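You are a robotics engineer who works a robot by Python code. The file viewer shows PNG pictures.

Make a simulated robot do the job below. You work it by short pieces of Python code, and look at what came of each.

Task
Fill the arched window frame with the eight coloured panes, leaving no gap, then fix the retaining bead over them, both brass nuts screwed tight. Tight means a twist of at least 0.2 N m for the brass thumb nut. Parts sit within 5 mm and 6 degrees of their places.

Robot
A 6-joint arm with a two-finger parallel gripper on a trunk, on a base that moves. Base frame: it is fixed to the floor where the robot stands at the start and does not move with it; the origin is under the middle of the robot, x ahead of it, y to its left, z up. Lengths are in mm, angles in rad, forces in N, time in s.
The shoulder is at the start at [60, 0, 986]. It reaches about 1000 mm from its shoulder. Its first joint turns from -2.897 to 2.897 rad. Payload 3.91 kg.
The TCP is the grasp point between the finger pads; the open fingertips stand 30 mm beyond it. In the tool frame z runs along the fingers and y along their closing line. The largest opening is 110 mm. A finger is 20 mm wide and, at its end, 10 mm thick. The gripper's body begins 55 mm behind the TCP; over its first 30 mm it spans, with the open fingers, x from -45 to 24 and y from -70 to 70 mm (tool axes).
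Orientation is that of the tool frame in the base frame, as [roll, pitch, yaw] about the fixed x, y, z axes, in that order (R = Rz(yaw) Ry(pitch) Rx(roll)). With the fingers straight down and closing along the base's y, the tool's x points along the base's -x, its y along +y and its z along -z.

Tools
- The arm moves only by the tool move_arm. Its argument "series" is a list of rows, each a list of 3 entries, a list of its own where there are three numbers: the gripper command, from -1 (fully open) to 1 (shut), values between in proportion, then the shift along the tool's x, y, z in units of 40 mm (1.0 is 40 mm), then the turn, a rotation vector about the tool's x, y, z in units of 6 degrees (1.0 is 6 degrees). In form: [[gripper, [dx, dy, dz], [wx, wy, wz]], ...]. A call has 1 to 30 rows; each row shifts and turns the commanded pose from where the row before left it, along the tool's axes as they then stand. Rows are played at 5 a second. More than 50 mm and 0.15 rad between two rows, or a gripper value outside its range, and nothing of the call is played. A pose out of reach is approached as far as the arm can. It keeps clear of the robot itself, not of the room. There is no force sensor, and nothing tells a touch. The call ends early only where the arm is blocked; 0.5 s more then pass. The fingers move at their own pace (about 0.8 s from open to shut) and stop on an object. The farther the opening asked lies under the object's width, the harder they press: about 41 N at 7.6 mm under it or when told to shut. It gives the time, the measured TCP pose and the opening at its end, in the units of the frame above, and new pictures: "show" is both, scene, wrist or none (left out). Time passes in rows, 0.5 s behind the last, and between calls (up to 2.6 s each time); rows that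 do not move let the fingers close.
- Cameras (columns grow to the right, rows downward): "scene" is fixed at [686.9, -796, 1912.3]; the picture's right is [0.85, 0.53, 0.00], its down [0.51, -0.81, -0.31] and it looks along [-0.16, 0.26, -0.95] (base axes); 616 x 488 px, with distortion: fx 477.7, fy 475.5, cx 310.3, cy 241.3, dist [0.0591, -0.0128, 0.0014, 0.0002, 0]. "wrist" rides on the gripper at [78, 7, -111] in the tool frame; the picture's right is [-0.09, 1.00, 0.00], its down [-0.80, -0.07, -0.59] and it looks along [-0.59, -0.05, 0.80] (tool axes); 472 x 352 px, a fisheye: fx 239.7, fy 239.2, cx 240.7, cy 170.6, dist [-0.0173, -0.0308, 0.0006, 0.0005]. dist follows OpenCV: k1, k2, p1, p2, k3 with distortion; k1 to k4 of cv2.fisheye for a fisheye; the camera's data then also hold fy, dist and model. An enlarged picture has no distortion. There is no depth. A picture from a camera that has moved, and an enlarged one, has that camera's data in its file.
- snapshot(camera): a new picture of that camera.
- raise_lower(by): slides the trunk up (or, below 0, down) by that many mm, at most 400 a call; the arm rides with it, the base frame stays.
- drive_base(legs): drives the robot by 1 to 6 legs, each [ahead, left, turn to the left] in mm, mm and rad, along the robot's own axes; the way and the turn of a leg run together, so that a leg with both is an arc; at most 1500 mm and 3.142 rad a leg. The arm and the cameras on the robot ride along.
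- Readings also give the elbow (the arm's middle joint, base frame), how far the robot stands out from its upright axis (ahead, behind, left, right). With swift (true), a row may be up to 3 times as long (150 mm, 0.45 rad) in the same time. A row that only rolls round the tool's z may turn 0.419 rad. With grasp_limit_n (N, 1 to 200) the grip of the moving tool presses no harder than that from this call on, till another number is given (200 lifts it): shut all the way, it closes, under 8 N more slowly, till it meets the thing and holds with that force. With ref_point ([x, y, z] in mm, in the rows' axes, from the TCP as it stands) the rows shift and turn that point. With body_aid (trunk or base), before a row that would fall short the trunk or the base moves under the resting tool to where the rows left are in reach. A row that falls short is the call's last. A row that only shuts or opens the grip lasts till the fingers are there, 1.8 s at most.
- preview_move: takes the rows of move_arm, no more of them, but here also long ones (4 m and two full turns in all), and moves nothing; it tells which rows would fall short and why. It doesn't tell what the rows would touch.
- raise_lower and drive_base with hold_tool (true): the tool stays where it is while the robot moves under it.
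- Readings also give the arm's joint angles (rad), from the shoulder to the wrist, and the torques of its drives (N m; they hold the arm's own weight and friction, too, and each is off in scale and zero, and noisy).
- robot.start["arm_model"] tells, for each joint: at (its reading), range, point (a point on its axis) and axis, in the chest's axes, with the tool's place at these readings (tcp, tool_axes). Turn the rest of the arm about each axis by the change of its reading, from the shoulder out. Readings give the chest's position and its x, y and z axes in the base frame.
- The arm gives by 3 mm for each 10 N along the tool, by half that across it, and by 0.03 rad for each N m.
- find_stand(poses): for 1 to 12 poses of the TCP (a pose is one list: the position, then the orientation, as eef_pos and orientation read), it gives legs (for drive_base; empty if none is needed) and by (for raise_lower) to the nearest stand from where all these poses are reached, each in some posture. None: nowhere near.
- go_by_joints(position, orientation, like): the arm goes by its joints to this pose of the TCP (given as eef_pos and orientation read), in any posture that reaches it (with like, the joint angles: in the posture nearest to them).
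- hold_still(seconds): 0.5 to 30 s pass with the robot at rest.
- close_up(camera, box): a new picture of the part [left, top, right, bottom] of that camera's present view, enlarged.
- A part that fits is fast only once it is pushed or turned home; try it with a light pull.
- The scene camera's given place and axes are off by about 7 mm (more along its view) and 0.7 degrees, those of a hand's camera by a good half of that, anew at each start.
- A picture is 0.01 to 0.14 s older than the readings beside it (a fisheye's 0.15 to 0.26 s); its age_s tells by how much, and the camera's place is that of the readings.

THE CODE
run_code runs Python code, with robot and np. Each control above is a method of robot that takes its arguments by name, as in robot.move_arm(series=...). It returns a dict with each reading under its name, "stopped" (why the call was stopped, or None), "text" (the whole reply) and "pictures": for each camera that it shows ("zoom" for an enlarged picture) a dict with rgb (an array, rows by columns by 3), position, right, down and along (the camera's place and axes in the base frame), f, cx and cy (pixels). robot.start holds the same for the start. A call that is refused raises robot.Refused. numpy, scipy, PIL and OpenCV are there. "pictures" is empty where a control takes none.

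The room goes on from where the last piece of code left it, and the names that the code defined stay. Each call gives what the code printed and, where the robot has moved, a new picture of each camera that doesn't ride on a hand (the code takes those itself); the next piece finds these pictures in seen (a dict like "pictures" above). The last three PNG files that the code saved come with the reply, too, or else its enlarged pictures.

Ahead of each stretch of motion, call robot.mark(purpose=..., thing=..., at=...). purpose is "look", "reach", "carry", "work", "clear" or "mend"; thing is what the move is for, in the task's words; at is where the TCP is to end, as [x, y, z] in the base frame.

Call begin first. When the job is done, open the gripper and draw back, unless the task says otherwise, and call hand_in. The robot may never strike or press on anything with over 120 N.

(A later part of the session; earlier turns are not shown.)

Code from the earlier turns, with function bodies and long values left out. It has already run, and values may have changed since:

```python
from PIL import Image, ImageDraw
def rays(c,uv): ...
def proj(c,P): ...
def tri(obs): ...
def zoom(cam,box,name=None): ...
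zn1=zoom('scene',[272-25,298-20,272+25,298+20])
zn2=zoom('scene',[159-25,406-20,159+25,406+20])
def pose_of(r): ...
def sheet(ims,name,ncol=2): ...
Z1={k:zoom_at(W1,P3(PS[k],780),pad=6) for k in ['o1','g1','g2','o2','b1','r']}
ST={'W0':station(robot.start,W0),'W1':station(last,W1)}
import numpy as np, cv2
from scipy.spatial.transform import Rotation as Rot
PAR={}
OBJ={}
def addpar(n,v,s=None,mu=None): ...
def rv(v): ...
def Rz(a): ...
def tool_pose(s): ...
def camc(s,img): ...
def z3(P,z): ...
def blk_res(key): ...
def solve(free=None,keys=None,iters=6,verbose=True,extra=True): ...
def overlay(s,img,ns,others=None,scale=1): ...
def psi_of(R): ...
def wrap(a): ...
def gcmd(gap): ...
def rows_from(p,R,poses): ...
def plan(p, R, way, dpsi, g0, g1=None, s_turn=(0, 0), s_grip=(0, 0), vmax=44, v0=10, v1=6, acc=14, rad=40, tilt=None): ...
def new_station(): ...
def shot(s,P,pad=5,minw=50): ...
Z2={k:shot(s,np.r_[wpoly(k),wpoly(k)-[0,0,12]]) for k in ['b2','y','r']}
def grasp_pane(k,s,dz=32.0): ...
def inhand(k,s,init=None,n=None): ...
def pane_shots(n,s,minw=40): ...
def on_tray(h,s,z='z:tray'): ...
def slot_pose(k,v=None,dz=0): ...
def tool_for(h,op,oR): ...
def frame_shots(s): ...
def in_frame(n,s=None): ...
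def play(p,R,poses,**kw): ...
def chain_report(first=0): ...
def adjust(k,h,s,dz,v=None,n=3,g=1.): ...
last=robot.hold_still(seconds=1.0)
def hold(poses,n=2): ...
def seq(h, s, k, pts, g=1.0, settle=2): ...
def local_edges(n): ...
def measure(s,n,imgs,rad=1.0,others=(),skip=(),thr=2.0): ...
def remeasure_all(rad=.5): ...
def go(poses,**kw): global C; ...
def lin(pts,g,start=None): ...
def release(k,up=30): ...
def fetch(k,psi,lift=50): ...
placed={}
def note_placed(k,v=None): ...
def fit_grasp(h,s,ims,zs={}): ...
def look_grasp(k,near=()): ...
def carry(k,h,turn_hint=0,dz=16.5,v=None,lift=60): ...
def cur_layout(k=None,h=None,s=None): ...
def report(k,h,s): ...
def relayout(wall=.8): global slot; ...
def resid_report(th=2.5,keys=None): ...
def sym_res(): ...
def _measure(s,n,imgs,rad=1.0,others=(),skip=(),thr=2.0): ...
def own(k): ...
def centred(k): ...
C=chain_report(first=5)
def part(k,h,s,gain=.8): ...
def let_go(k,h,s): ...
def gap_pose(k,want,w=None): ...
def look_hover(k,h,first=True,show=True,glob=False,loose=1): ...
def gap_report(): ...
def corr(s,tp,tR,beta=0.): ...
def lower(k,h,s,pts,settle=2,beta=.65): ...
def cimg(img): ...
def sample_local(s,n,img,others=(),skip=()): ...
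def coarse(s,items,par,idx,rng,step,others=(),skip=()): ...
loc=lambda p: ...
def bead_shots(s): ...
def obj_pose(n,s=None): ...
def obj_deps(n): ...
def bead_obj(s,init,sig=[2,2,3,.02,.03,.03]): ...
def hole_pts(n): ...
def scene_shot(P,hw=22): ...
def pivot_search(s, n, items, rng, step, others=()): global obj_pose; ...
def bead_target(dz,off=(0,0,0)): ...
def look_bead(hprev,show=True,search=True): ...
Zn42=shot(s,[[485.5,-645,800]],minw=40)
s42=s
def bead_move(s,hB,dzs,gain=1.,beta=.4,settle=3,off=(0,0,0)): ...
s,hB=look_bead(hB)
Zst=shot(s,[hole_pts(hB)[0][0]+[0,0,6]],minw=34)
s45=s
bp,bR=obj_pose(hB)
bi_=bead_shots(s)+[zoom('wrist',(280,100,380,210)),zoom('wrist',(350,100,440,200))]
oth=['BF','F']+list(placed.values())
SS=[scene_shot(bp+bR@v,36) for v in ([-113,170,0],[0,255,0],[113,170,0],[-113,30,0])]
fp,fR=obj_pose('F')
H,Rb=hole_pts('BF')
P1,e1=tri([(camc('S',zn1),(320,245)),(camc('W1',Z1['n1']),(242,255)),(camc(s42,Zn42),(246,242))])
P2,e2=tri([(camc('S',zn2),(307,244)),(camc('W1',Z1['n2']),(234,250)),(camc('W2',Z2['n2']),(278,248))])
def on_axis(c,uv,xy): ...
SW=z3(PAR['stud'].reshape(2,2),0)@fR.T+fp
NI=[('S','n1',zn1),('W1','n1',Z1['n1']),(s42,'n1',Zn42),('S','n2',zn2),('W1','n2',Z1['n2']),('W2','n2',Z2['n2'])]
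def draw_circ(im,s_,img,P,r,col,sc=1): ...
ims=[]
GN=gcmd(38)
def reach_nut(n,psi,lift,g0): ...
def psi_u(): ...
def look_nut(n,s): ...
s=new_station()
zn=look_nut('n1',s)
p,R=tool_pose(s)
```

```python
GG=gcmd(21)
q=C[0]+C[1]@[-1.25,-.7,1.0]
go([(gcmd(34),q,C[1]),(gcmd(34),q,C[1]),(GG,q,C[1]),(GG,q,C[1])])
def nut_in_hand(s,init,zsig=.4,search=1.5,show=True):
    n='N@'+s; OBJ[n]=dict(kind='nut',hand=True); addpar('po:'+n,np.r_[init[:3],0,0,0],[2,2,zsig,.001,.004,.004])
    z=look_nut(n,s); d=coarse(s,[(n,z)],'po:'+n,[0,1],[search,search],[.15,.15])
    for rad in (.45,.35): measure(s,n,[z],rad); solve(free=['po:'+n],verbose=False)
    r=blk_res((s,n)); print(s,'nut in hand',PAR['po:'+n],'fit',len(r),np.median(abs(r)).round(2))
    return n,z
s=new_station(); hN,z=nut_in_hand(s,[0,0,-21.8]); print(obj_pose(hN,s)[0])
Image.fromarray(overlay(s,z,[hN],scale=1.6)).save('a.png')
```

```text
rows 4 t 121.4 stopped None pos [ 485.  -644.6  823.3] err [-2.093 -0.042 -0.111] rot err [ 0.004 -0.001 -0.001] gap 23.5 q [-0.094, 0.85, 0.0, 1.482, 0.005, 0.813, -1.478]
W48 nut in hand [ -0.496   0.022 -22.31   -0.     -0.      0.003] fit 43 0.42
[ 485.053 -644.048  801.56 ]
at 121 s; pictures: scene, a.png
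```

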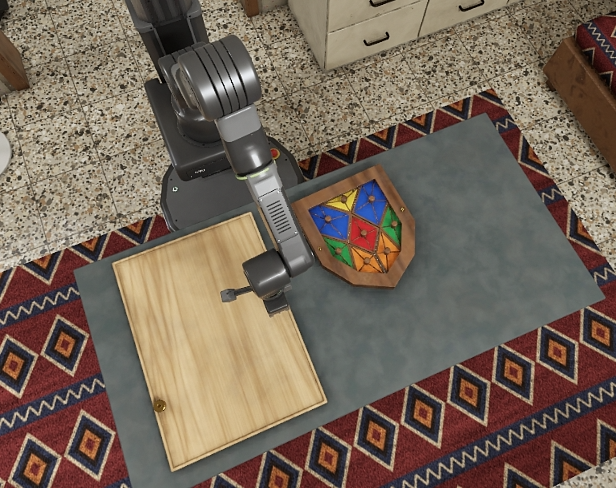

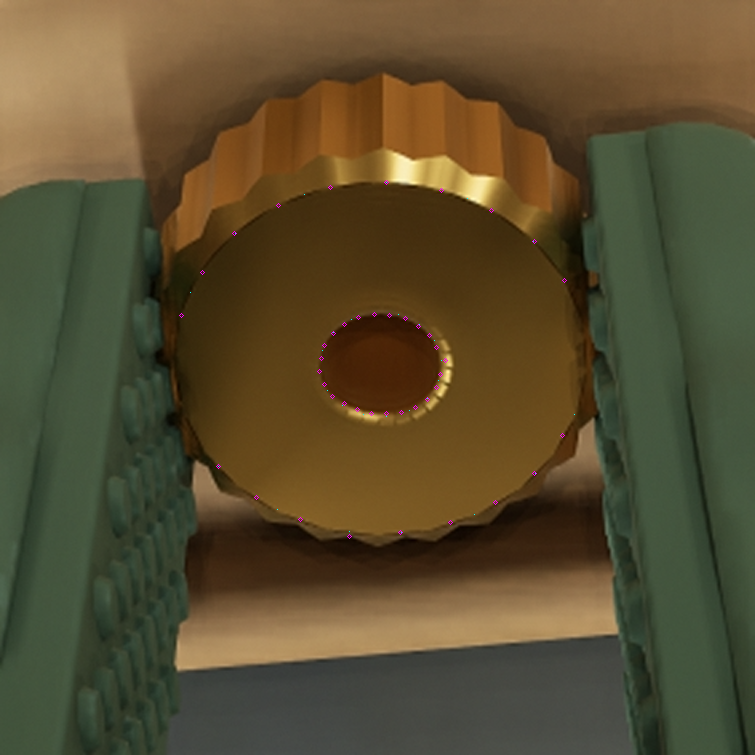

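```python
NH=17.2; TIP=23.7
def stud_w(j): fp,fR=obj_pose('F'); return fp+fR@np.r_[PAR['stud'].reshape(2,2)[j],0]
def carry_nut(j,v,psi,g):
    top=stud_w(j)+[0,0,TIP+NH+3.5]; tgt=top-Rz(np.radians(psi))@v-[.2,.5,.3]; zt=tgt[2]+22
    poses=plan(C[0],C[1],[np.r_[C[0][:2],zt],np.r_[tgt[:2],zt],tgt],np.radians(psi)-psi_u(),g,s_turn=(14,12),v0=8,v1=3,acc=12,rad=26)
    poses=hold(poses,min(2,30-len(poses)))
    pv=robot.preview_move(series=rows_from(*C,poses))['text']; assert pv.startswith('every'),pv
    robot.mark(purpose='carry',thing='brass nut',at=(tgt-[0,0,4]).tolist()); go(poses)
def look_frame(s,extra=()):
    fi=frame_shots(s)+[zoom('wrist',(180,60,300,150))]; oth=['BF','F']+list(placed.values())+list(extra)
    coarse(s,[(o,i) for i in fi for o in oth if o not in extra],'st:'+s,[0,1,2],[1.5,1.5,1.5],[.5,.5,.5],others=oth,skip=('h','s'))
    for rad in (.8,.5):
        measure(s,'BF',fi,rad,others=oth,skip=('h',)); measure(s,'F',fi,rad,others=oth,skip=('s','i','f','t'))
        for o in placed.values(): measure(s,o,fi,rad,others=oth,skip=('b',))
        sd=solve(free=['st:'+s],verbose=rad==.5)
    return fi
def nut_report(j,n,s):
    p,R=obj_pose(n,s); tp,tR=tool_pose(s); b=p-R[:,2]*NH-stud_w(j)
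    print('  nut foot - stud',b[:2],'foot height',b[2].round(2),'tool-stud',tp-stud_w(j),'tool-cmd',tp-C[0],'rot',Rot.from_matrix(tR@C[1].T).as_rotvec(),'tilt',tR[:2,2],'torques',last['joint torques'])
    return b
vN=np.array([-.8,0,-21.8])
carry_nut(0,vN,150,GG)
s=new_station(); hN,z=nut_in_hand(s,vN,zsig=.15); fi=look_frame(s,[hN]); b=nut_report(0,hN,s); print(last['text'])
sheet([overlay(s,z,[hN])]+[overlay(s,i,['BF','F']+list(placed.values())) for i in [fi[8],fi[1],fi[3],fi[4],fi[6]]],'a.png',3)
```

```text
rows 16 t 124.7 stopped None pos [ 515.  -481.4  864.5] err [0.729 0.912 1.398] rot err [ 0.004  0.004 -0.003] gap 23.5 q [-0.428, 0.7, 0.0, 1.628, 0.005, 0.82, -2.803]
W49 nut in hand [ -0.724  -0.02  -21.898  -0.     -0.002   0.003] fit 43 0.5
n 315 med 0.39 out>3 4
  nut foot - stud [-0.553  0.696] foot height 27.53 tool-stud [-1.134  0.889 66.634] tool-cmd [-0.241  0.989  0.734] rot [ 0.004  0.003 -0.002] tilt [-0.003  0.004] torques [0.04, -28.96, 0.07, -4.08, -0.58, -0.03, 0.06]
t: 124.7
eef_pos: [515.0, -481.4, 864.5]
orientation: [-3.14, 0.005, -0.527]
finger_gap: 23.5
joint angles: [-0.428, 0.7, 0.0, 1.628, 0.005, 0.82, -2.803]
joint torques: [0.04, -28.96, 0.07, -4.08, -0.58, -0.03, 0.06]
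elbow: [306.2, -377.5, 1347.5]
joints allow a turn about the tool's z of: [5.76, -0.175]
trunk travel left (down, up): [-401.0, 139.0]
robot x, y, heading: [23.1, -298.6, -0.613]
stands out: [609.0, 281.0, 280.0, 280.0]
chest position: [20.3, -298.6, 990.1]
chest axes: [[0.8186, -0.5744, 0.0036], [0.5744, 0.8186, 0.0003], [-0.0031, 0.0018, 1.0]]
at 125 s; pictures: scene, a.png
```

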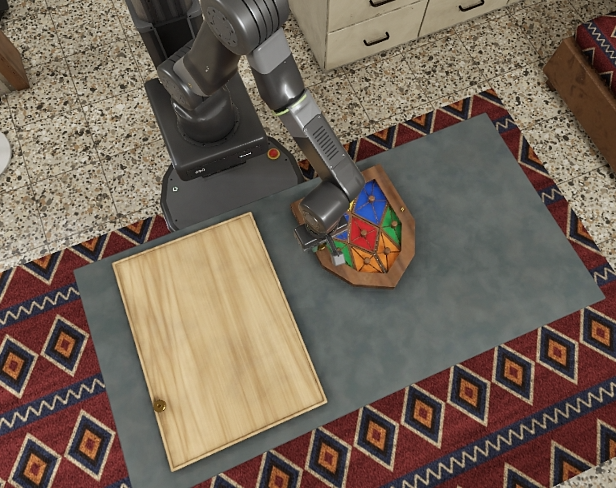

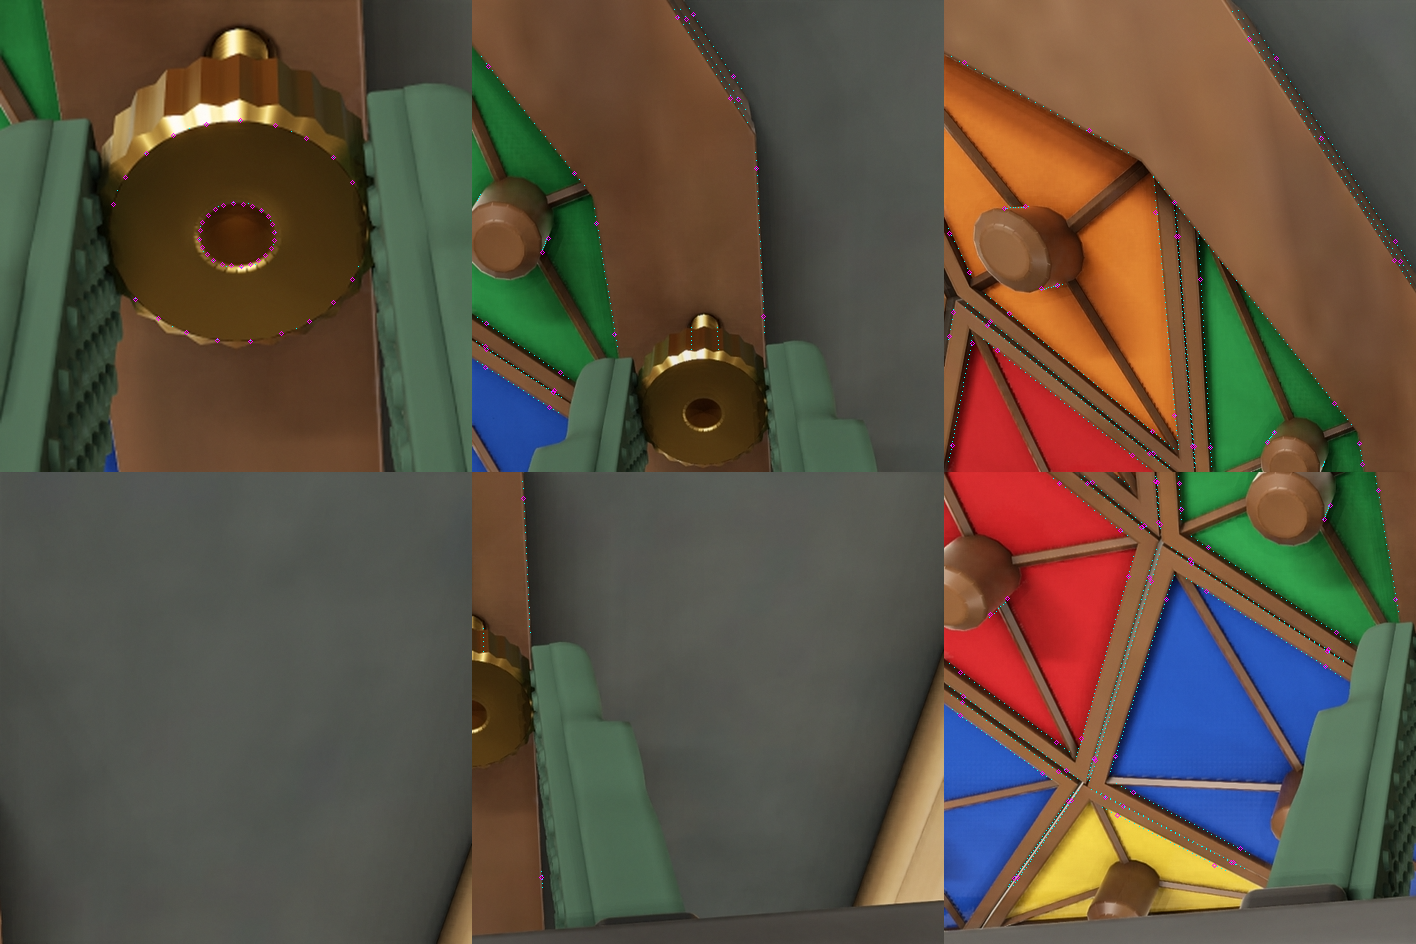

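```python
q=C[0]+[.45,-.5,0]; Q=rv([-.002,-.002,0])@C[1]
robot.mark(purpose='carry',thing='brass nut',at=(q-[0,0,6]).tolist())
go(hold(lin([(q-[0,0,1.5],Q,1),(q-[0,0,6.8],Q,3)],GG),2))
def check_nut(j,v,zsig=.3,search=1.2,show=True):
    s=new_station(); n,z=nut_in_hand(s,v,zsig=zsig,search=search); fi=look_frame(s,[n]); b=nut_report(j,n,s)
    if show: sheet([overlay(s,z,[n],scale=1.4),overlay(s,fi[8],['BF'],scale=1.4)],'a.png')
    return s,n,b
s,hN,b=check_nut(0,PAR['po:'+hN])
```

```text
rows 6 t 126.0 stopped None pos [ 514.9 -482.1  858.5] err [0.179 0.712 2.198] rot err [-0.003  0.001 -0.003] gap 23.5 q [-0.429, 0.714, 0.0, 1.634, -0.003, 0.798, -2.794]
W50 nut in hand [ -0.582  -0.039 -22.14    0.     -0.002   0.002] fit 43 0.4
n 313 med 0.41 out>3 5
  nut foot - stud [ 0.35  -0.182] foot height 20.9 tool-stud [-0.28   0.2   60.239] tool-cmd [0.163 0.8   1.139] rot [-0.001  0.    -0.004] tilt [ 0.002 -0.003] torques [-0.64, -28.05, 0.24, -4.25, -0.67, -0.26, -0.13]
at 126 s; pictures: scene, a.png
```

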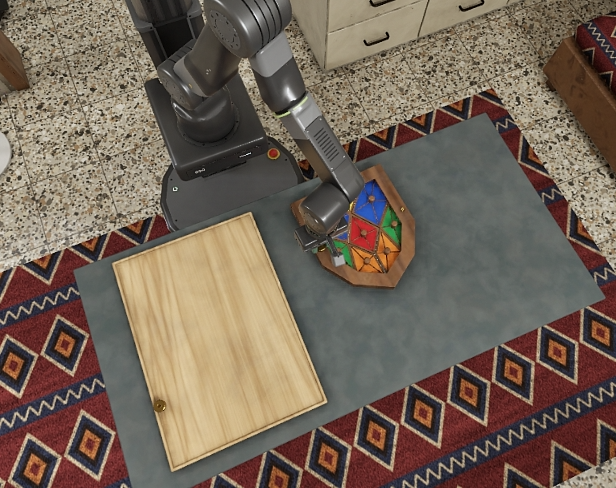

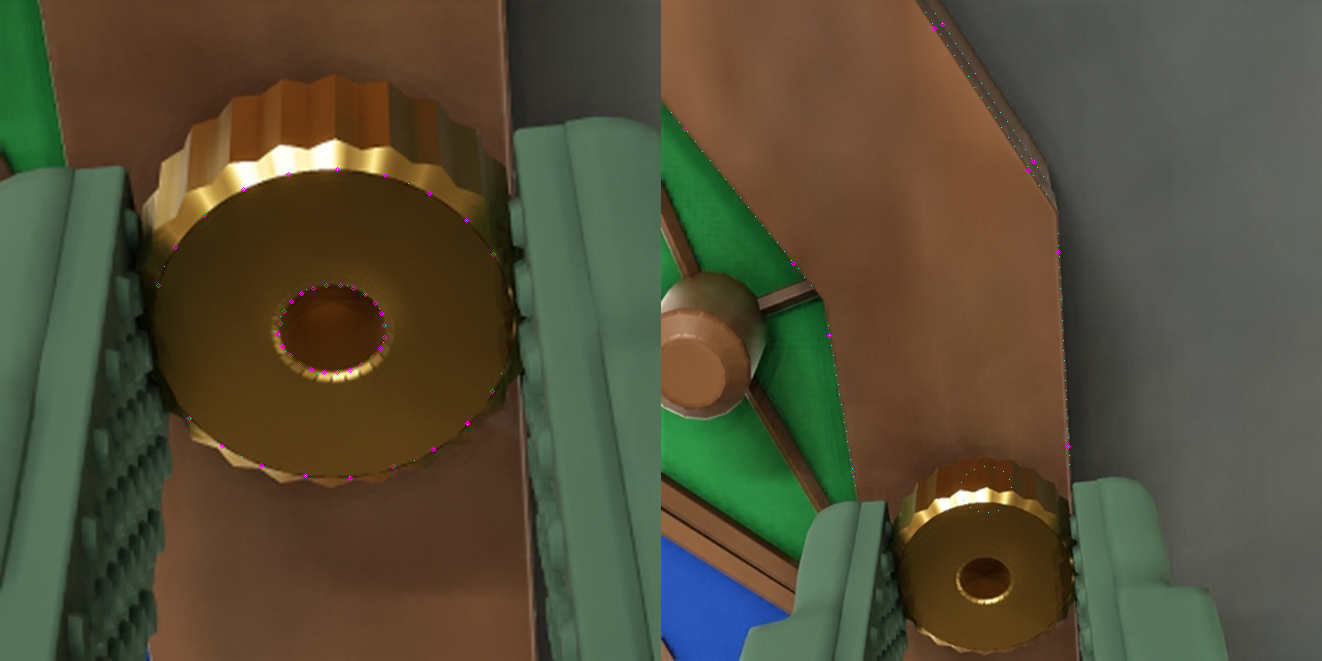

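```python
go(hold(lin([(C[0]-[0,0,3],C[1],2)],GG),2))
s,hN,b=check_nut(0,PAR['po:'+hN])
```

```text
rows 4 t 126.9 stopped None pos [ 514.8 -481.5  853. ] err [ 0.079  1.312 -0.302] rot err [-0.003  0.001 -0.003] gap 23.5 q [-0.431, 0.721, 0.0, 1.637, -0.003, 0.787, -2.793]
W51 nut in hand [ -0.506  -0.036 -22.257   0.     -0.001   0.   ] fit 43 0.42
n 315 med 0.4 out>3 4
  nut foot - stud [0.273 0.451] foot height 17.75 tool-stud [-0.23   0.82  57.205] tool-cmd [0.212 1.42  1.105] rot [-0.002  0.001 -0.004] tilt [ 0.001 -0.004] torques [-0.71, -29.29, 0.42, -4.44, -0.63, -0.32, -0.01]
at 127 s; pictures: scene, a.png
```

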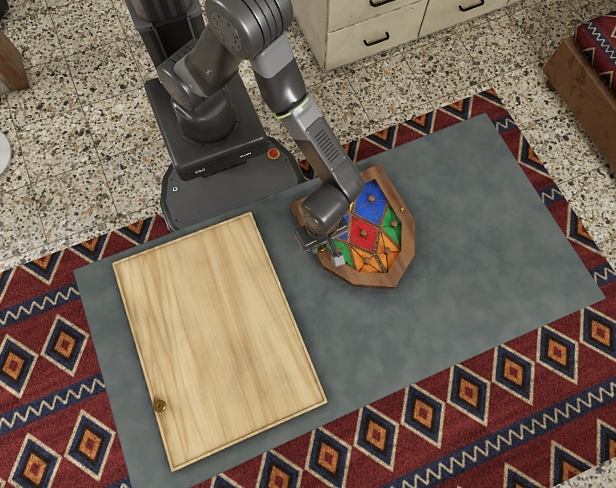

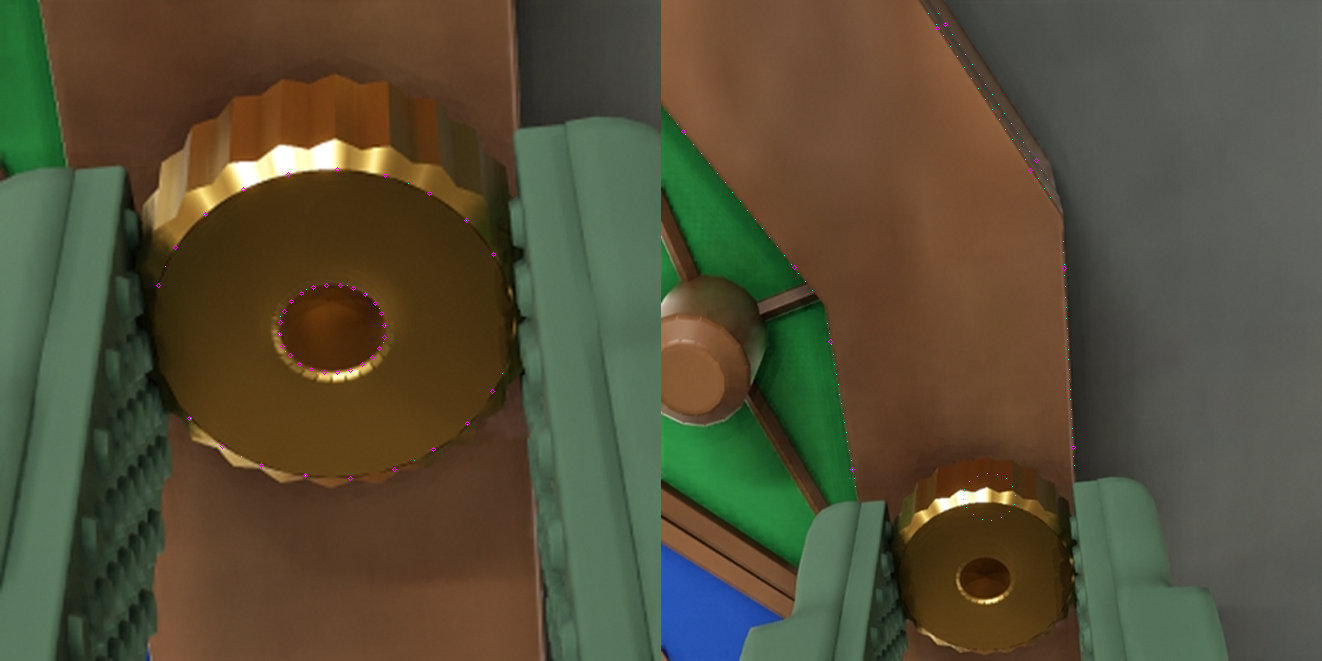

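```python
go(hold(lin([(C[0]+[-.1,-.3,-4.5],C[1],3)],GG),2))
s,hN,b=check_nut(0,PAR['po:'+hN],zsig=.6,search=2)
```

```text
rows 5 t 128.0 stopped None pos [ 514.4 -481.5  849.5] err [-0.221  1.612  0.698] rot err [-0.003  0.001 -0.003] gap 23.5 q [-0.429, 0.728, 0.0, 1.639, -0.003, 0.778, -2.796]
W52 nut in hand [ -0.425  -0.023 -22.384  -0.     -0.002  -0.001] fit 43 0.44
n 317 med 0.43 out>3 3
  nut foot - stud [-0.411  0.335] foot height 13.09 tool-stud [-0.811  0.596 52.671] tool-cmd [-0.268  1.496  1.071] rot [-0.     0.002 -0.004] tilt [ 0.    -0.002] torques [-0.88, -28.41, -0.07, -4.92, -0.67, -0.67, -0.04]
at 128 s; pictures: scene, a.png
```

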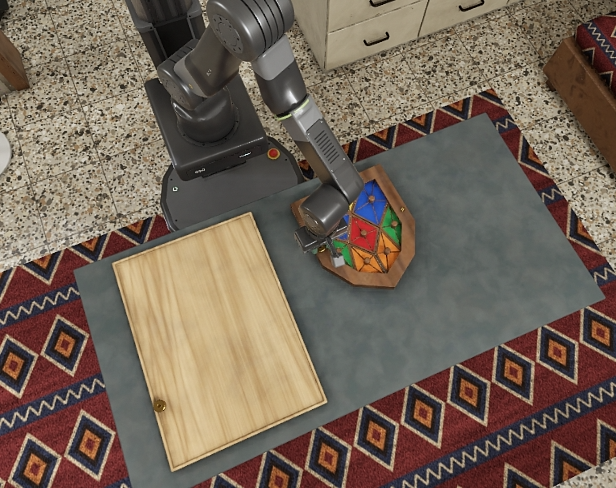

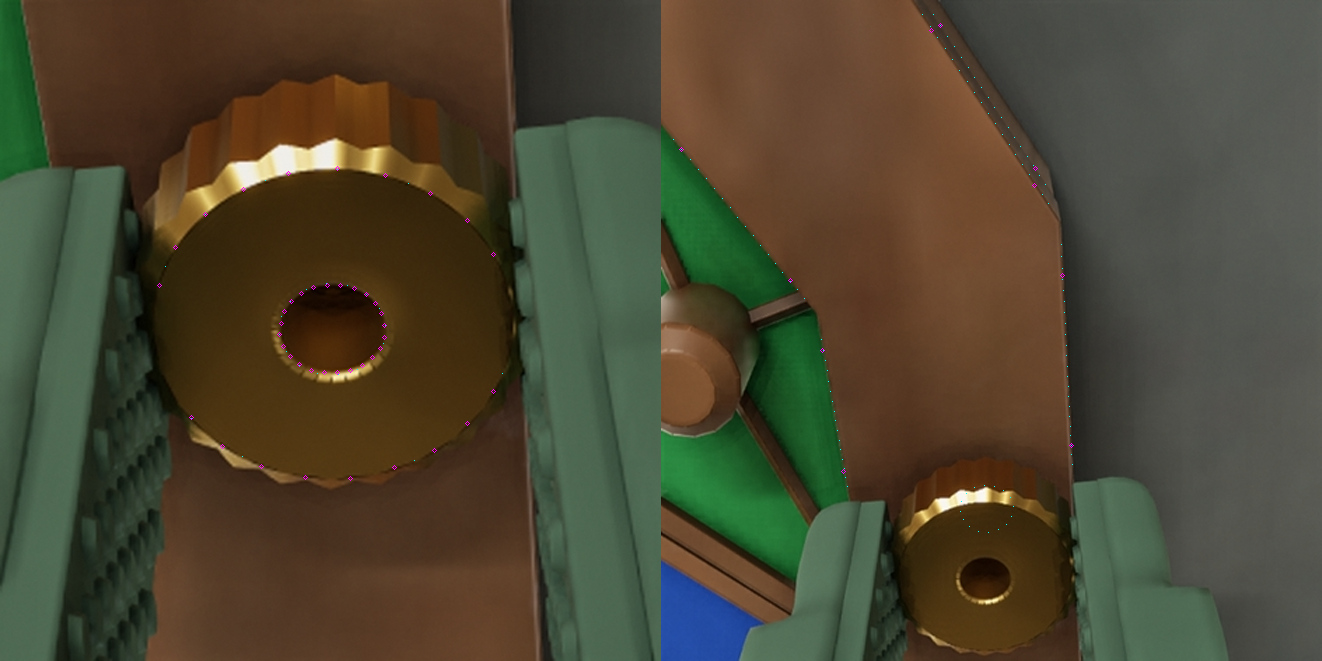

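```python
go(hold(lin([(C[0]+[.15,-.1,-2.5],C[1],2)],GG),2))
s,hN,b=check_nut(0,PAR['po:'+hN],zsig=.6,search=2)
```

```text
rows 4 t 128.9 stopped None pos [ 514.4 -481.6  849.5] err [-0.371  1.612  3.198] rot err [ 0.     0.002 -0.003] gap 23.5 q [-0.428, 0.731, 0.0, 1.635, -0.002, 0.78, -2.798]
W53 nut in hand [ -0.39   -0.036 -22.436  -0.     -0.001  -0.001] fit 43 0.45
n 319 med 0.38 out>3 3
  nut foot - stud [-0.542  0.423] foot height 12.86 tool-stud [-0.935  0.61  52.492] tool-cmd [-0.542  1.61   3.392] rot [ 0.001  0.001 -0.004] tilt [ 0.001 -0.001] torques [0.04, -25.54, -0.33, -4.86, -0.82, -1.04, -0.02]
at 129 s; pictures: scene, a.png
```

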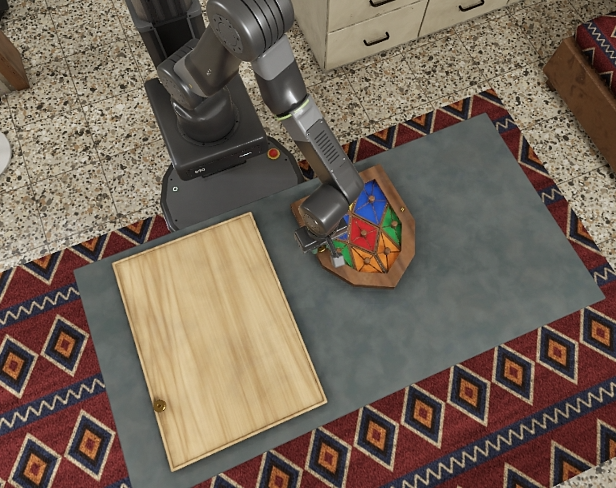

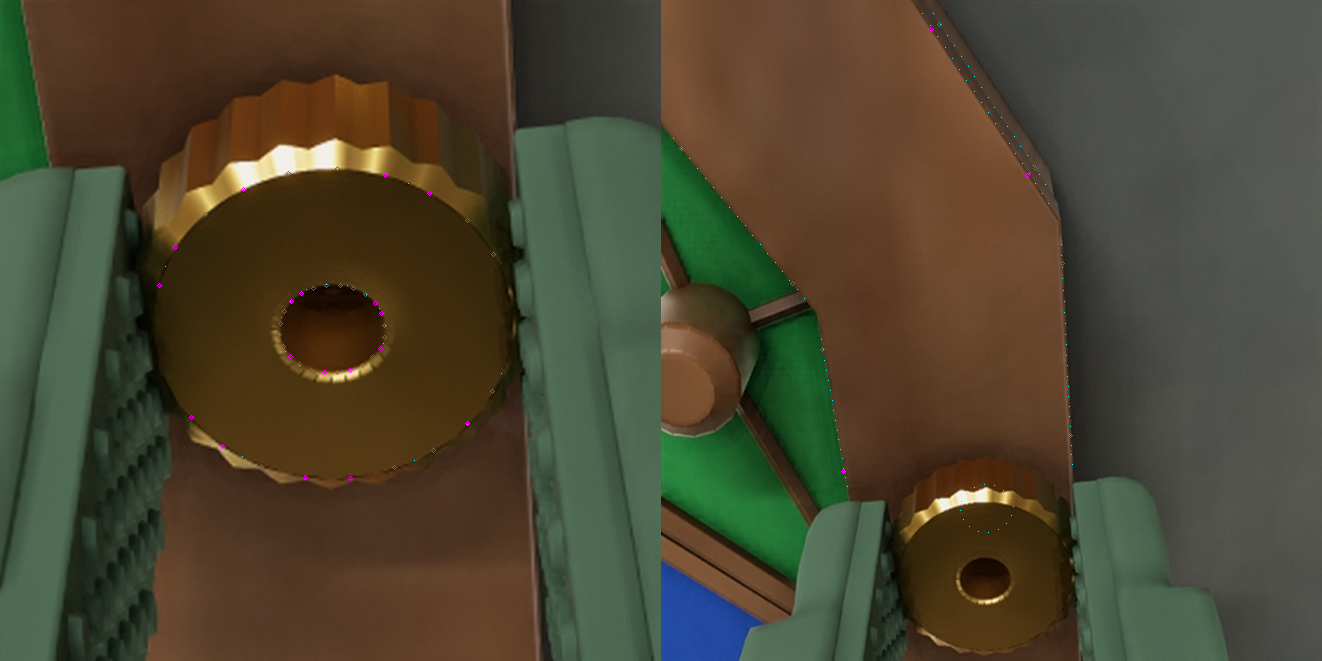

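```python
def roll(total,g,start=None,step=.41,ease=True):
    p,R=start or C; sg=np.sign(total); a=abs(total)
    if ease and a>1.2:
        n=int(np.ceil((a-.4)/step)); st=[.2]+[(a-.4)/n]*n+[.2]
    else:
        n=int(np.ceil(a/step)); st=[a/n]*n
    return [(g,p,R@Rz(sg*x)) for x in np.cumsum(st)]
def rows_from(p,R,poses):
    rows=[]
    for g,q,Q in poses:
        d=R.T@(q-p)/40; w_=Rot.from_matrix(R.T@Q).as_rotvec()/np.radians(6); d[abs(d)<1e-9]=0; w_[abs(w_)<1e-9]=0
        rows.append([float(g),[float(v) for v in d],[float(v) for v in w_]]); p,R=q,Q
    return rows
robot.mark(purpose='work',thing='brass nut',at=(stud_w(0)+[0,0,50]).tolist())
first=(GG,C[0]+[.7,-.5,0],C[1]@Rz(.12))
poses=[first]+roll(5.5,GG,first[1:])
go(hold(poses,2)); print(last['text'])
s,hN,b=check_nut(0,PAR['po:'+hN],zsig=.6,search=2)
```

```text
rows 18 t 132.6 stopped None pos [ 514.2 -482.8  848.8] err [-1.271  0.912  2.498] rot err [-0.     0.007  0.   ] gap 23.5 q [-0.428, 0.733, 0.0, 1.634, -0.002, 0.78, 2.817]
t: 132.6
eef_pos: [514.2, -482.8, 848.8]
orientation: [3.14, 0.005, 0.14]
finger_gap: 23.5
joint angles: [-0.428, 0.733, 0.0, 1.634, -0.002, 0.78, 2.817]
joint torques: [-1.5, -26.48, 0.01, -4.87, -0.48, -1.05, -0.09]
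elbow: [319.3, -384.1, 1342.4]
joints allow a turn about the tool's z of: [0.175, -5.76]
trunk travel left (down, up): [-401.0, 139.0]
robot x, y, heading: [23.0, -298.5, -0.613]
stands out: [595.0, 281.0, 280.0, 280.0]
chest position: [18.8, -298.7, 990.2]
chest axes: [[0.8186, -0.5744, 0.0042], [0.5744, 0.8186, 0.0007], [-0.0039, 0.0019, 1.0]]
W54 nut in hand [ -0.059  -0.006 -22.396   0.      0.001   0.   ] fit 43 0.33
n 281 med 0.52 out>3 8
  nut foot - stud [-1.181 -0.2  ] foot height 11.95 tool-stud [-1.072 -0.259 51.542] tool-cmd [-1.379  1.241  2.442] rot [0.003 0.006 0.005] tilt [-0.004  0.001] torques [-1.5, -26.48, 0.01, -4.87, -0.48, -1.05, -0.09]
at 133 s; pictures: scene, a.png
```

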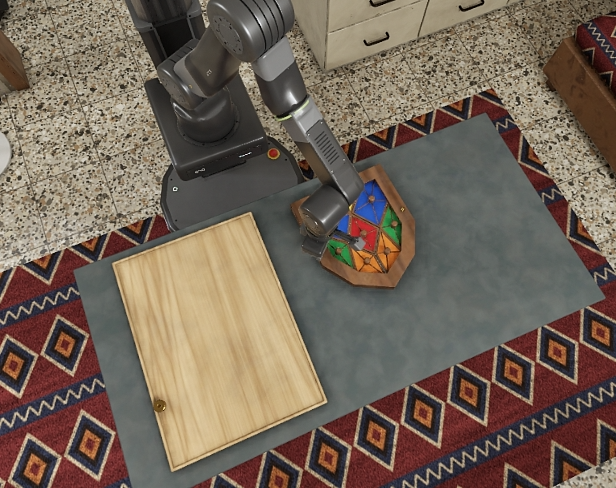

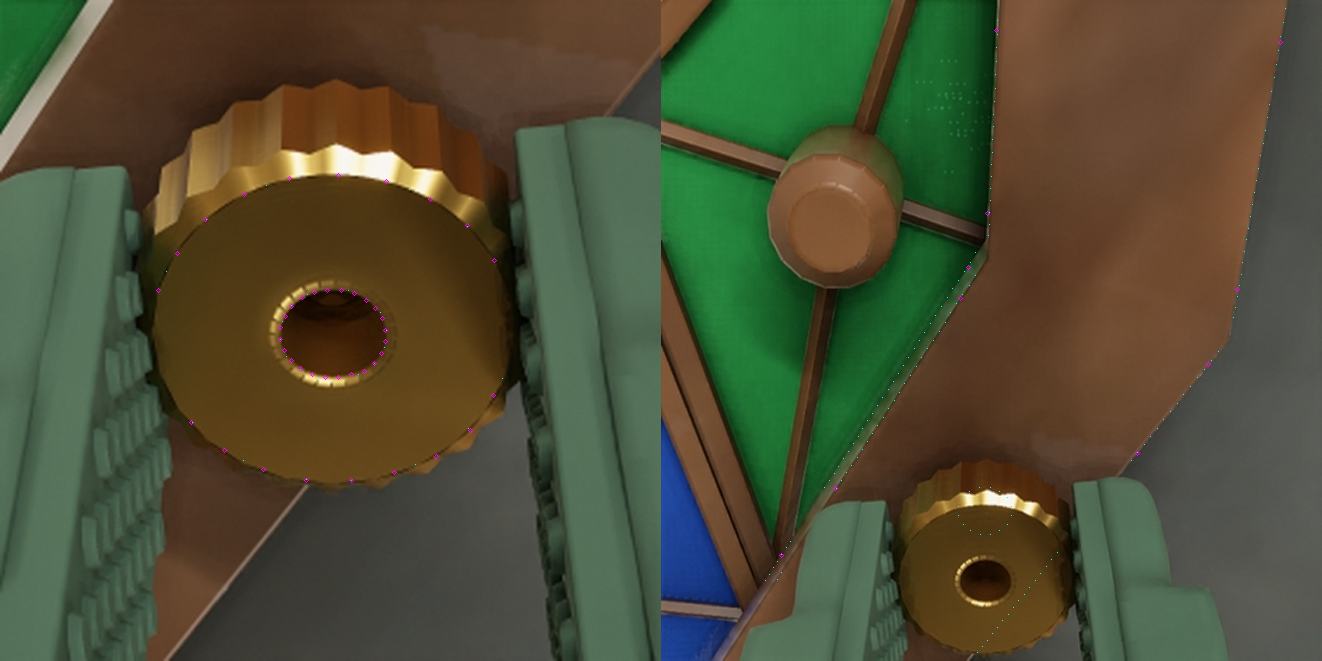

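```python
GO=gcmd(32)
def rewind(a,shift=(0,0,0),g=GG):
    p=C[0]+np.array(shift,float); Q=C[1]@Rz(-.1)
    poses=[(GO,*C),(GO,p,Q)]+roll(-(a-.1),GO,(p,Q)); poses+=[(g,*poses[-1][1:])]
    robot.mark(purpose='work',thing='brass nut',at=p.tolist()); go(poses)
def turn(a,g=GG,settle=1,dz=0,**kw):
    poses=[(g,C[0]+[0,0,dz],C[1]@Rz(min(.12,a)))] if dz else []
    rest=a-(min(.12,a) if dz else 0)
    if rest>1e-6: poses+=roll(rest,g,poses[0][1:] if poses else None)
    go(hold(poses,settle),**kw); print('   torques',last['joint torques'])
rewind(5.62,(-.7,.1,.5)); print(last['joint torques'])
turn(3.0,dz=-.6,settle=2)
s,hN,b=check_nut(0,np.array([0,0,-21.5]),zsig=1.5,search=2)
```

```text
rows 18 t 137.9 stopped None pos [ 515.5 -482.5  847.6] err [0.729 1.112 0.798] rot err [-0.004  0.001  0.003] gap 24.3 q [-0.428, 0.731, 0.0, 1.637, -0.007, 0.775, -2.801]
[1.21, -27.72, 0.17, -2.56, -0.94, 0.54, -0.06]
rows 12 t 140.4 stopped None pos [ 515.3 -482.4  847.8] err [0.529 1.212 1.598] rot err [ 0.003 -0.004  0.007] gap 23.7 q [-0.426, 0.733, 0.0, 1.637, 0.002, 0.77, 0.185]
   torques [0.36, -26.64, 0.0, -2.91, -0.82, 0.46, -0.08]
W55 nut in hand [  0.5    -0.003 -21.84    0.     -0.      0.001] fit 43 0.28
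n 201 med 0.39 out>3 2
  nut foot - stud [ 0.584 -0.416] foot height 11.5 tool-stud [-0.133 -0.172 50.537] tool-cmd [0.26  1.228 1.537] rot [ 0.    -0.005  0.013] tilt [ 0.007 -0.002] torques [0.36, -26.64, 0.0, -2.91, -0.82, 0.46, -0.08]
at 140 s; pictures: scene, a.png
```

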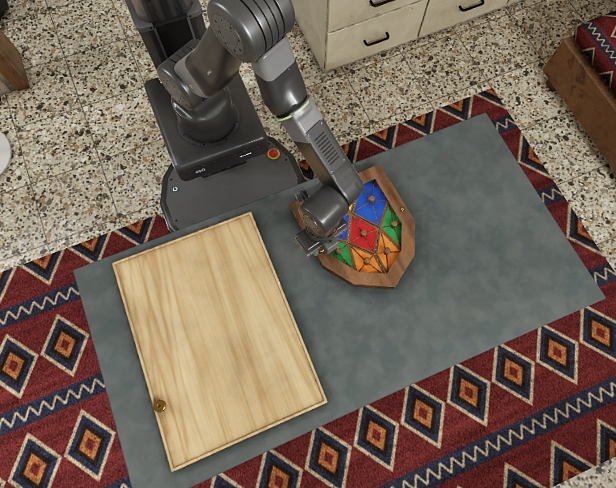

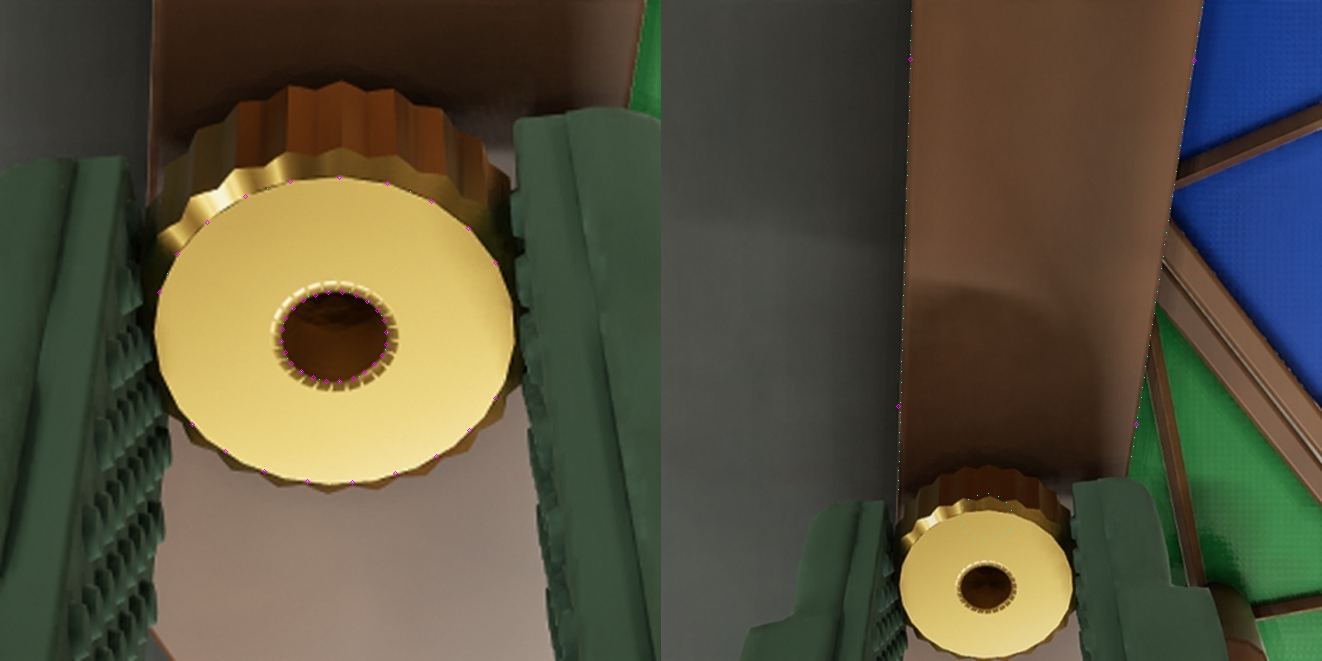

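```python
turn(2.6,dz=0,settle=2)
s,hN,b=check_nut(0,PAR['po:'+hN],zsig=1.5,search=1.5)
```

```text
rows 10 t 142.5 stopped None pos [ 514.7 -482.3  846.7] err [-0.071  1.312  0.498] rot err [-0.     0.005 -0.001] gap 23.7 q [-0.426, 0.735, 0.0, 1.635, -0.002, 0.777, 2.798]
   torques [0.22, -28.76, -0.13, -3.82, -0.81, 0.17, -0.09]
W56 nut in hand [  0.685  -0.038 -22.153   0.      0.      0.001] fit 43 0.28
n 307 med 0.49 out>3 3
  nut foot - stud [-1.146 -0.252] foot height 11.1 tool-stud [-0.296 -0.144 50.445] tool-cmd [0.096 1.256 1.445] rot [0.001 0.007 0.007] tilt [-0.005 -0.001] torques [0.22, -28.76, -0.13, -3.82, -0.81, 0.17, -0.09]
at 143 s; pictures: scene, a.png
```

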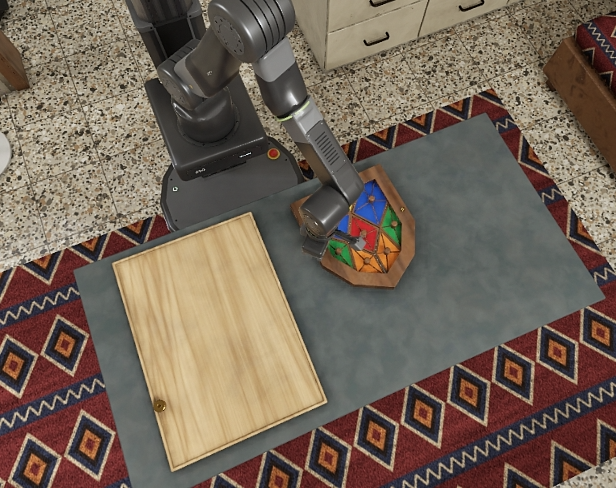

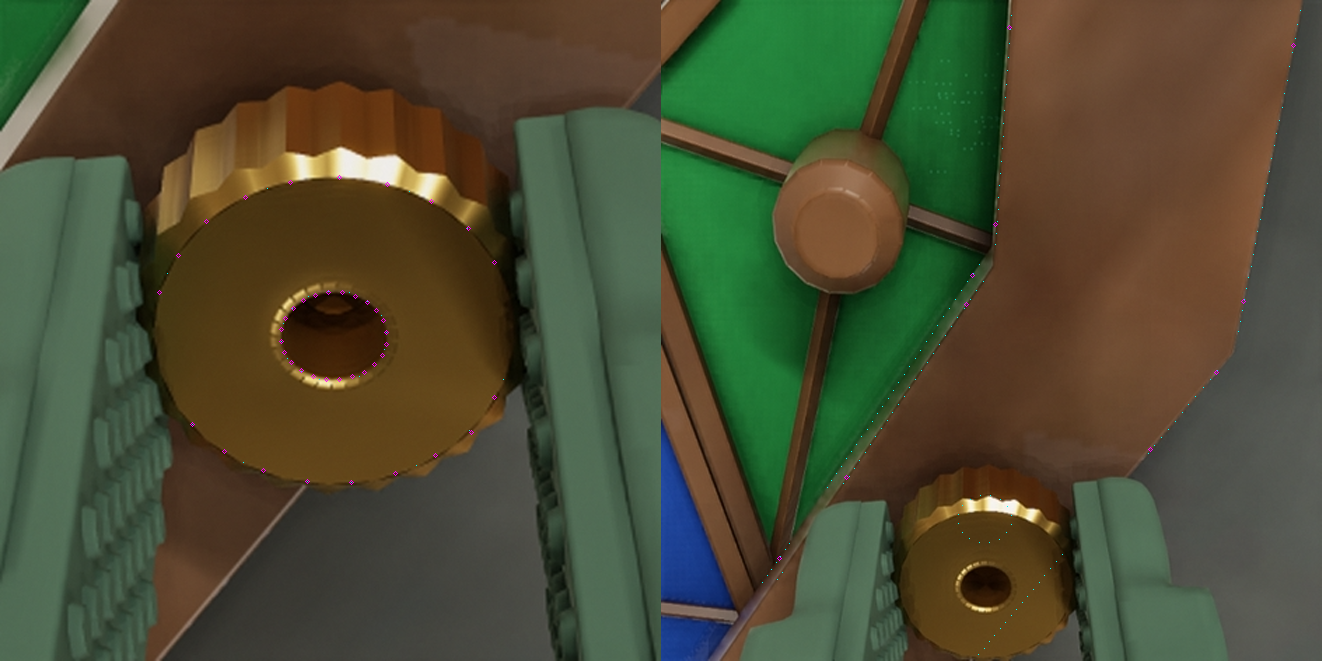

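```python
def status(tag=''):
    p,R=pose_of(last); lag=Rot.from_matrix(R@C[1].T).as_rotvec()[2]
    print(tag,'twist reading',last['joint torques'][6],'lag',round(lag,4),'q7',last['joint angles'][6],'gap',last['finger_gap']); return last['joint torques'][6],lag
def peek():
    z=zoom('wrist',(212,120,268,176)); return z
rewind(5.6,(0,0,-.4)); status('gripped'); pk=[peek()]
for a in (2.8,2.8):
    turn(a,settle=2); tq,lag=status(); pk.append(peek())
    if abs(tq+.05)>.17 or lag>.013: break
s,hN,b=check_nut(0,PAR['po:'+hN],zsig=1.5,search=1.5,show=False)
sheet([i['rgb'] for i in pk],'a.png',3)
```

```text
rows 18 t 147.5 stopped None pos [ 513.7 -482.   846.7] err [-1.071  1.612  0.898] rot err [ 0.004 -0.002  0.003] gap 24.2 q [-0.422, 0.731, 0.0, 1.641, 0.005, 0.768, -2.813]
gripped twist reading -0.02 lag 0.0026 q7 -2.813 gap 24.2
rows 10 t 149.6 stopped None pos [ 515.  -484.1  847.5] err [ 0.229 -0.488  1.698] rot err [-0.001 -0.     0.003] gap 23.8 q [-0.426, 0.735, 0.0, 1.637, 0.0, 0.768, -0.01]
   torques [0.58, -27.84, 0.4, -2.55, -0.61, 1.18, 0.0]
 twist reading 0.0 lag 0.0034 q7 -0.01 gap 23.8
rows 10 t 151.7 stopped None pos [ 513.9 -483.6  845.6] err [-0.871  0.012 -0.202] rot err [ 0.     0.004 -0.003] gap 23.8 q [-0.424, 0.737, 0.0, 1.637, -0.002, 0.773, 2.798]
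   torques [-0.75, -28.2, 0.01, -4.28, -0.49, -0.57, -0.14]
 twist reading -0.14 lag -0.0026 q7 2.798 gap 23.8
W57 nut in hand [  0.134  -0.031 -21.784   0.     -0.      0.   ] fit 43 0.3
n 307 med 0.45 out>3 3
  nut foot - stud [-1.014 -0.153] foot height 10.22 tool-stud [-0.78  -0.124 49.206] tool-cmd [-0.388  1.276  0.606] rot [0.001 0.005 0.003] tilt [-0.003 -0.001] torques [-0.75, -28.2, 0.01, -4.28, -0.49, -0.57, -0.14]
at 152 s; pictures: scene, a.png
```

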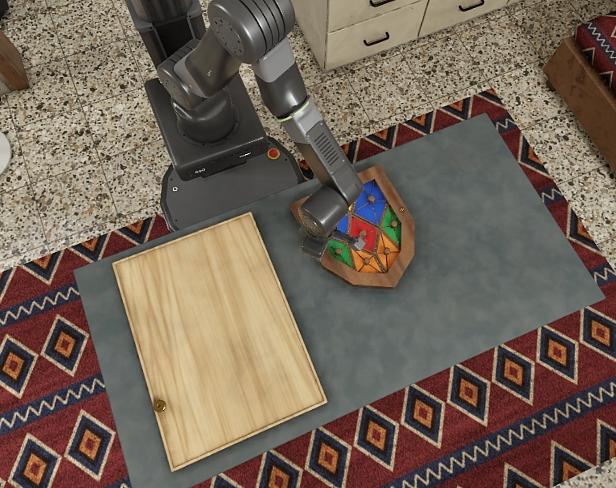

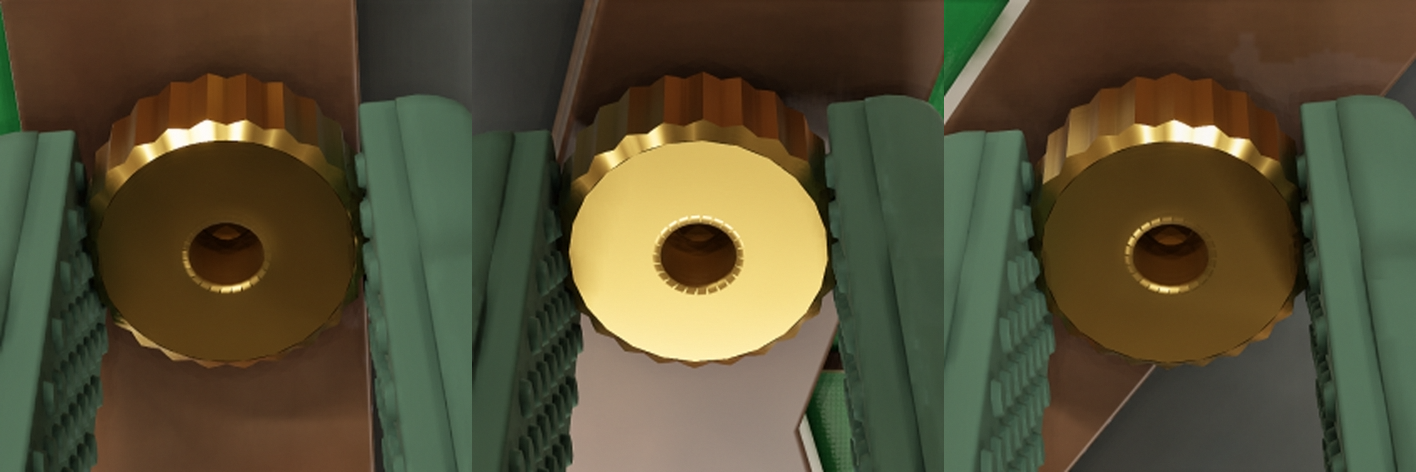

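```python
rewind(5.6,(0,0,-.4)); status('gripped'); pk=[]
for a in (1.9,1.9,1.8):
    turn(a,settle=2); tq,lag=status(); pk.append(peek())
    if abs(tq+.05)>.17 or lag>.012: break
s,hN,b=check_nut(0,PAR['po:'+hN],zsig=1.5,search=1.5,show=False)
sheet([i['rgb'] for i in pk],'a.png',3)
```

```text
rows 18 t 156.7 stopped None pos [ 514.1 -482.3  845.7] err [-0.671  1.312  0.298] rot err [-0.001 -0.001  0.004] gap 24.1 q [-0.428, 0.735, 0.0, 1.642, -0.003, 0.763, -2.803]
gripped twist reading 0.06 lag 0.0036 q7 -2.803 gap 24.1
rows 8 t 158.4 stopped None pos [ 515.2 -483.   846. ] err [0.429 0.612 0.598] rot err [-0.002 -0.003 -0.002] gap 23.4 q [-0.426, 0.735, 0.0, 1.642, 0.0, 0.761, -0.901]
   torques [0.56, -29.74, -0.11, -2.57, -0.82, 0.98, -0.02]
 twist reading -0.02 lag -0.0024 q7 -0.901 gap 23.4
rows 8 t 160.1 stopped None pos [ 515.5 -483.8  844.3] err [ 0.729 -0.188 -1.102] rot err [-0.    -0.003 -0.004] gap 23.4 q [-0.424, 0.737, 0.0, 1.641, -0.003, 0.763, 1.0]
   torques [-0.55, -29.63, 0.06, -3.04, -0.35, 0.9, 0.06]
 twist reading 0.06 lag -0.0036 q7 1.0 gap 23.4
rows 8 t 161.8 stopped None pos [ 514.3 -483.   844.4] err [-0.471  0.612 -1.002] rot err [-0.001  0.003 -0.004] gap 23.4 q [-0.424, 0.738, 0.0, 1.637, -0.002, 0.77, 2.801]
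   torques [-0.37, -30.61, -0.01, -4.97, -0.72, -0.43, -0.05]
 twist reading -0.05 lag -0.0036 q7 2.801 gap 23.4
W58 nut in hand [  0.246  -0.032 -21.583  -0.     -0.001   0.   ] fit 43 0.36
n 293 med 0.47 out>3 3
  nut foot - stud [-1.152 -0.114] foot height 9.23 tool-stud [-0.81  -0.064 48.017] tool-cmd [-0.417  1.336 -0.183] rot [0.001 0.005 0.004] tilt [-0.003 -0.001] torques [-0.37, -30.61, -0.01, -4.97, -0.72, -0.43, -0.05]
at 162 s; pictures: scene, a.png
```

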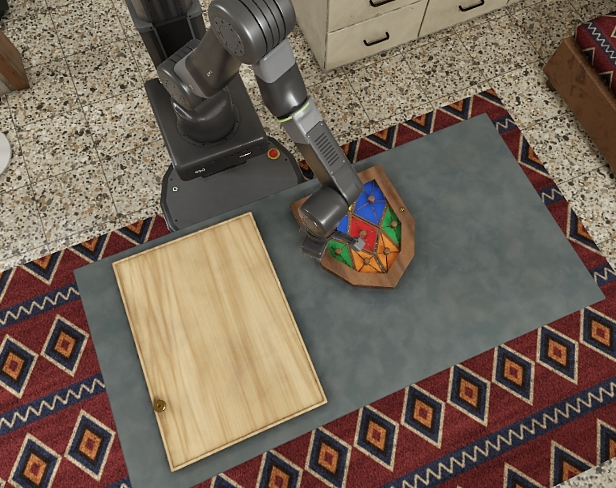

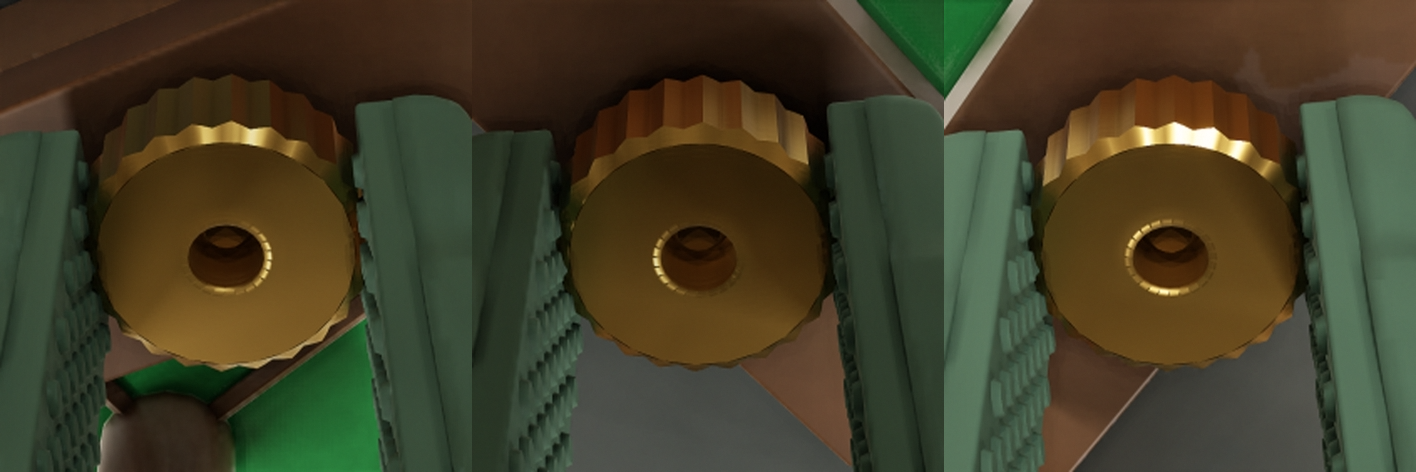

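```python
rewind(5.6,(0,0,-1.2)); status('gripped'); pk=[]
for a in (1.9,1.9,1.8):
    turn(a,settle=1); tq,lag=status(); pk.append(peek())
    if abs(tq+.03)>.17 or lag>.012: break
s,hN,b=check_nut(0,PAR['po:'+hN],zsig=1.5,search=1.5,show=False)
sheet([i['rgb'] for i in pk],'a.png',3)
```

```text
rows 18 t 167.0 stopped None pos [ 514.1 -482.6  844. ] err [-0.671  1.012 -0.202] rot err [-0.002 -0.005  0.007] gap 24.1 q [-0.424, 0.737, 0.0, 1.644, 0.0, 0.757, -2.812]
gripped twist reading 0.0 lag 0.0066 q7 -2.812 gap 24.1
rows 7 t 168.6 stopped None pos [ 516.  -483.5  844.6] err [1.229 0.112 0.398] rot err [ 0.001 -0.002  0.003] gap 23.4 q [-0.426, 0.738, 0.0, 1.641, 0.0, 0.763, -0.908]
   torques [-0.21, -29.81, 0.08, -2.89, -0.43, 0.67, 0.0]
 twist reading 0.0 lag 0.0026 q7 -0.908 gap 23.4
rows 7 t 170.2 stopped None pos [ 513.  -483.   843.8] err [-1.771  0.612 -0.402] rot err [-0.002 -0.     0.004] gap 23.5 q [-0.426, 0.737, 0.0, 1.644, -0.003, 0.761, 0.997]
   torques [-0.24, -29.3, -0.08, -3.87, -0.52, 0.73, 0.11]
 twist reading 0.11 lag 0.0044 q7 0.997 gap 23.5
rows 7 t 171.8 stopped None pos [ 514.3 -482.7  844.4] err [-0.471  0.912  0.198] rot err [-0.003 -0.003  0.012] gap 24.3 q [-0.426, 0.737, 0.0, 1.644, -0.003, 0.759, 2.787]
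   torques [-1.53, -28.24, 0.34, -3.52, -0.15, 0.34, 0.17]
 twist reading 0.17 lag 0.0124 q7 2.787 gap 24.3
W59 nut in hand [  1.355   0.019 -21.635  -0.     -0.001  -0.001] fit 44 0.33
n 64 med 0.36 out>3 0
  nut foot - stud [-3.791 -0.552] foot height 9.6 tool-stud [-2.608 -0.167 48.443] tool-cmd [-2.215  1.233  1.443] rot [-0.002 -0.002  0.012] tilt [ 0.004 -0.004] torques [-1.53, -28.24, 0.34, -3.52, -0.15, 0.34, 0.17]
at 172 s; pictures: scene, a.png
```

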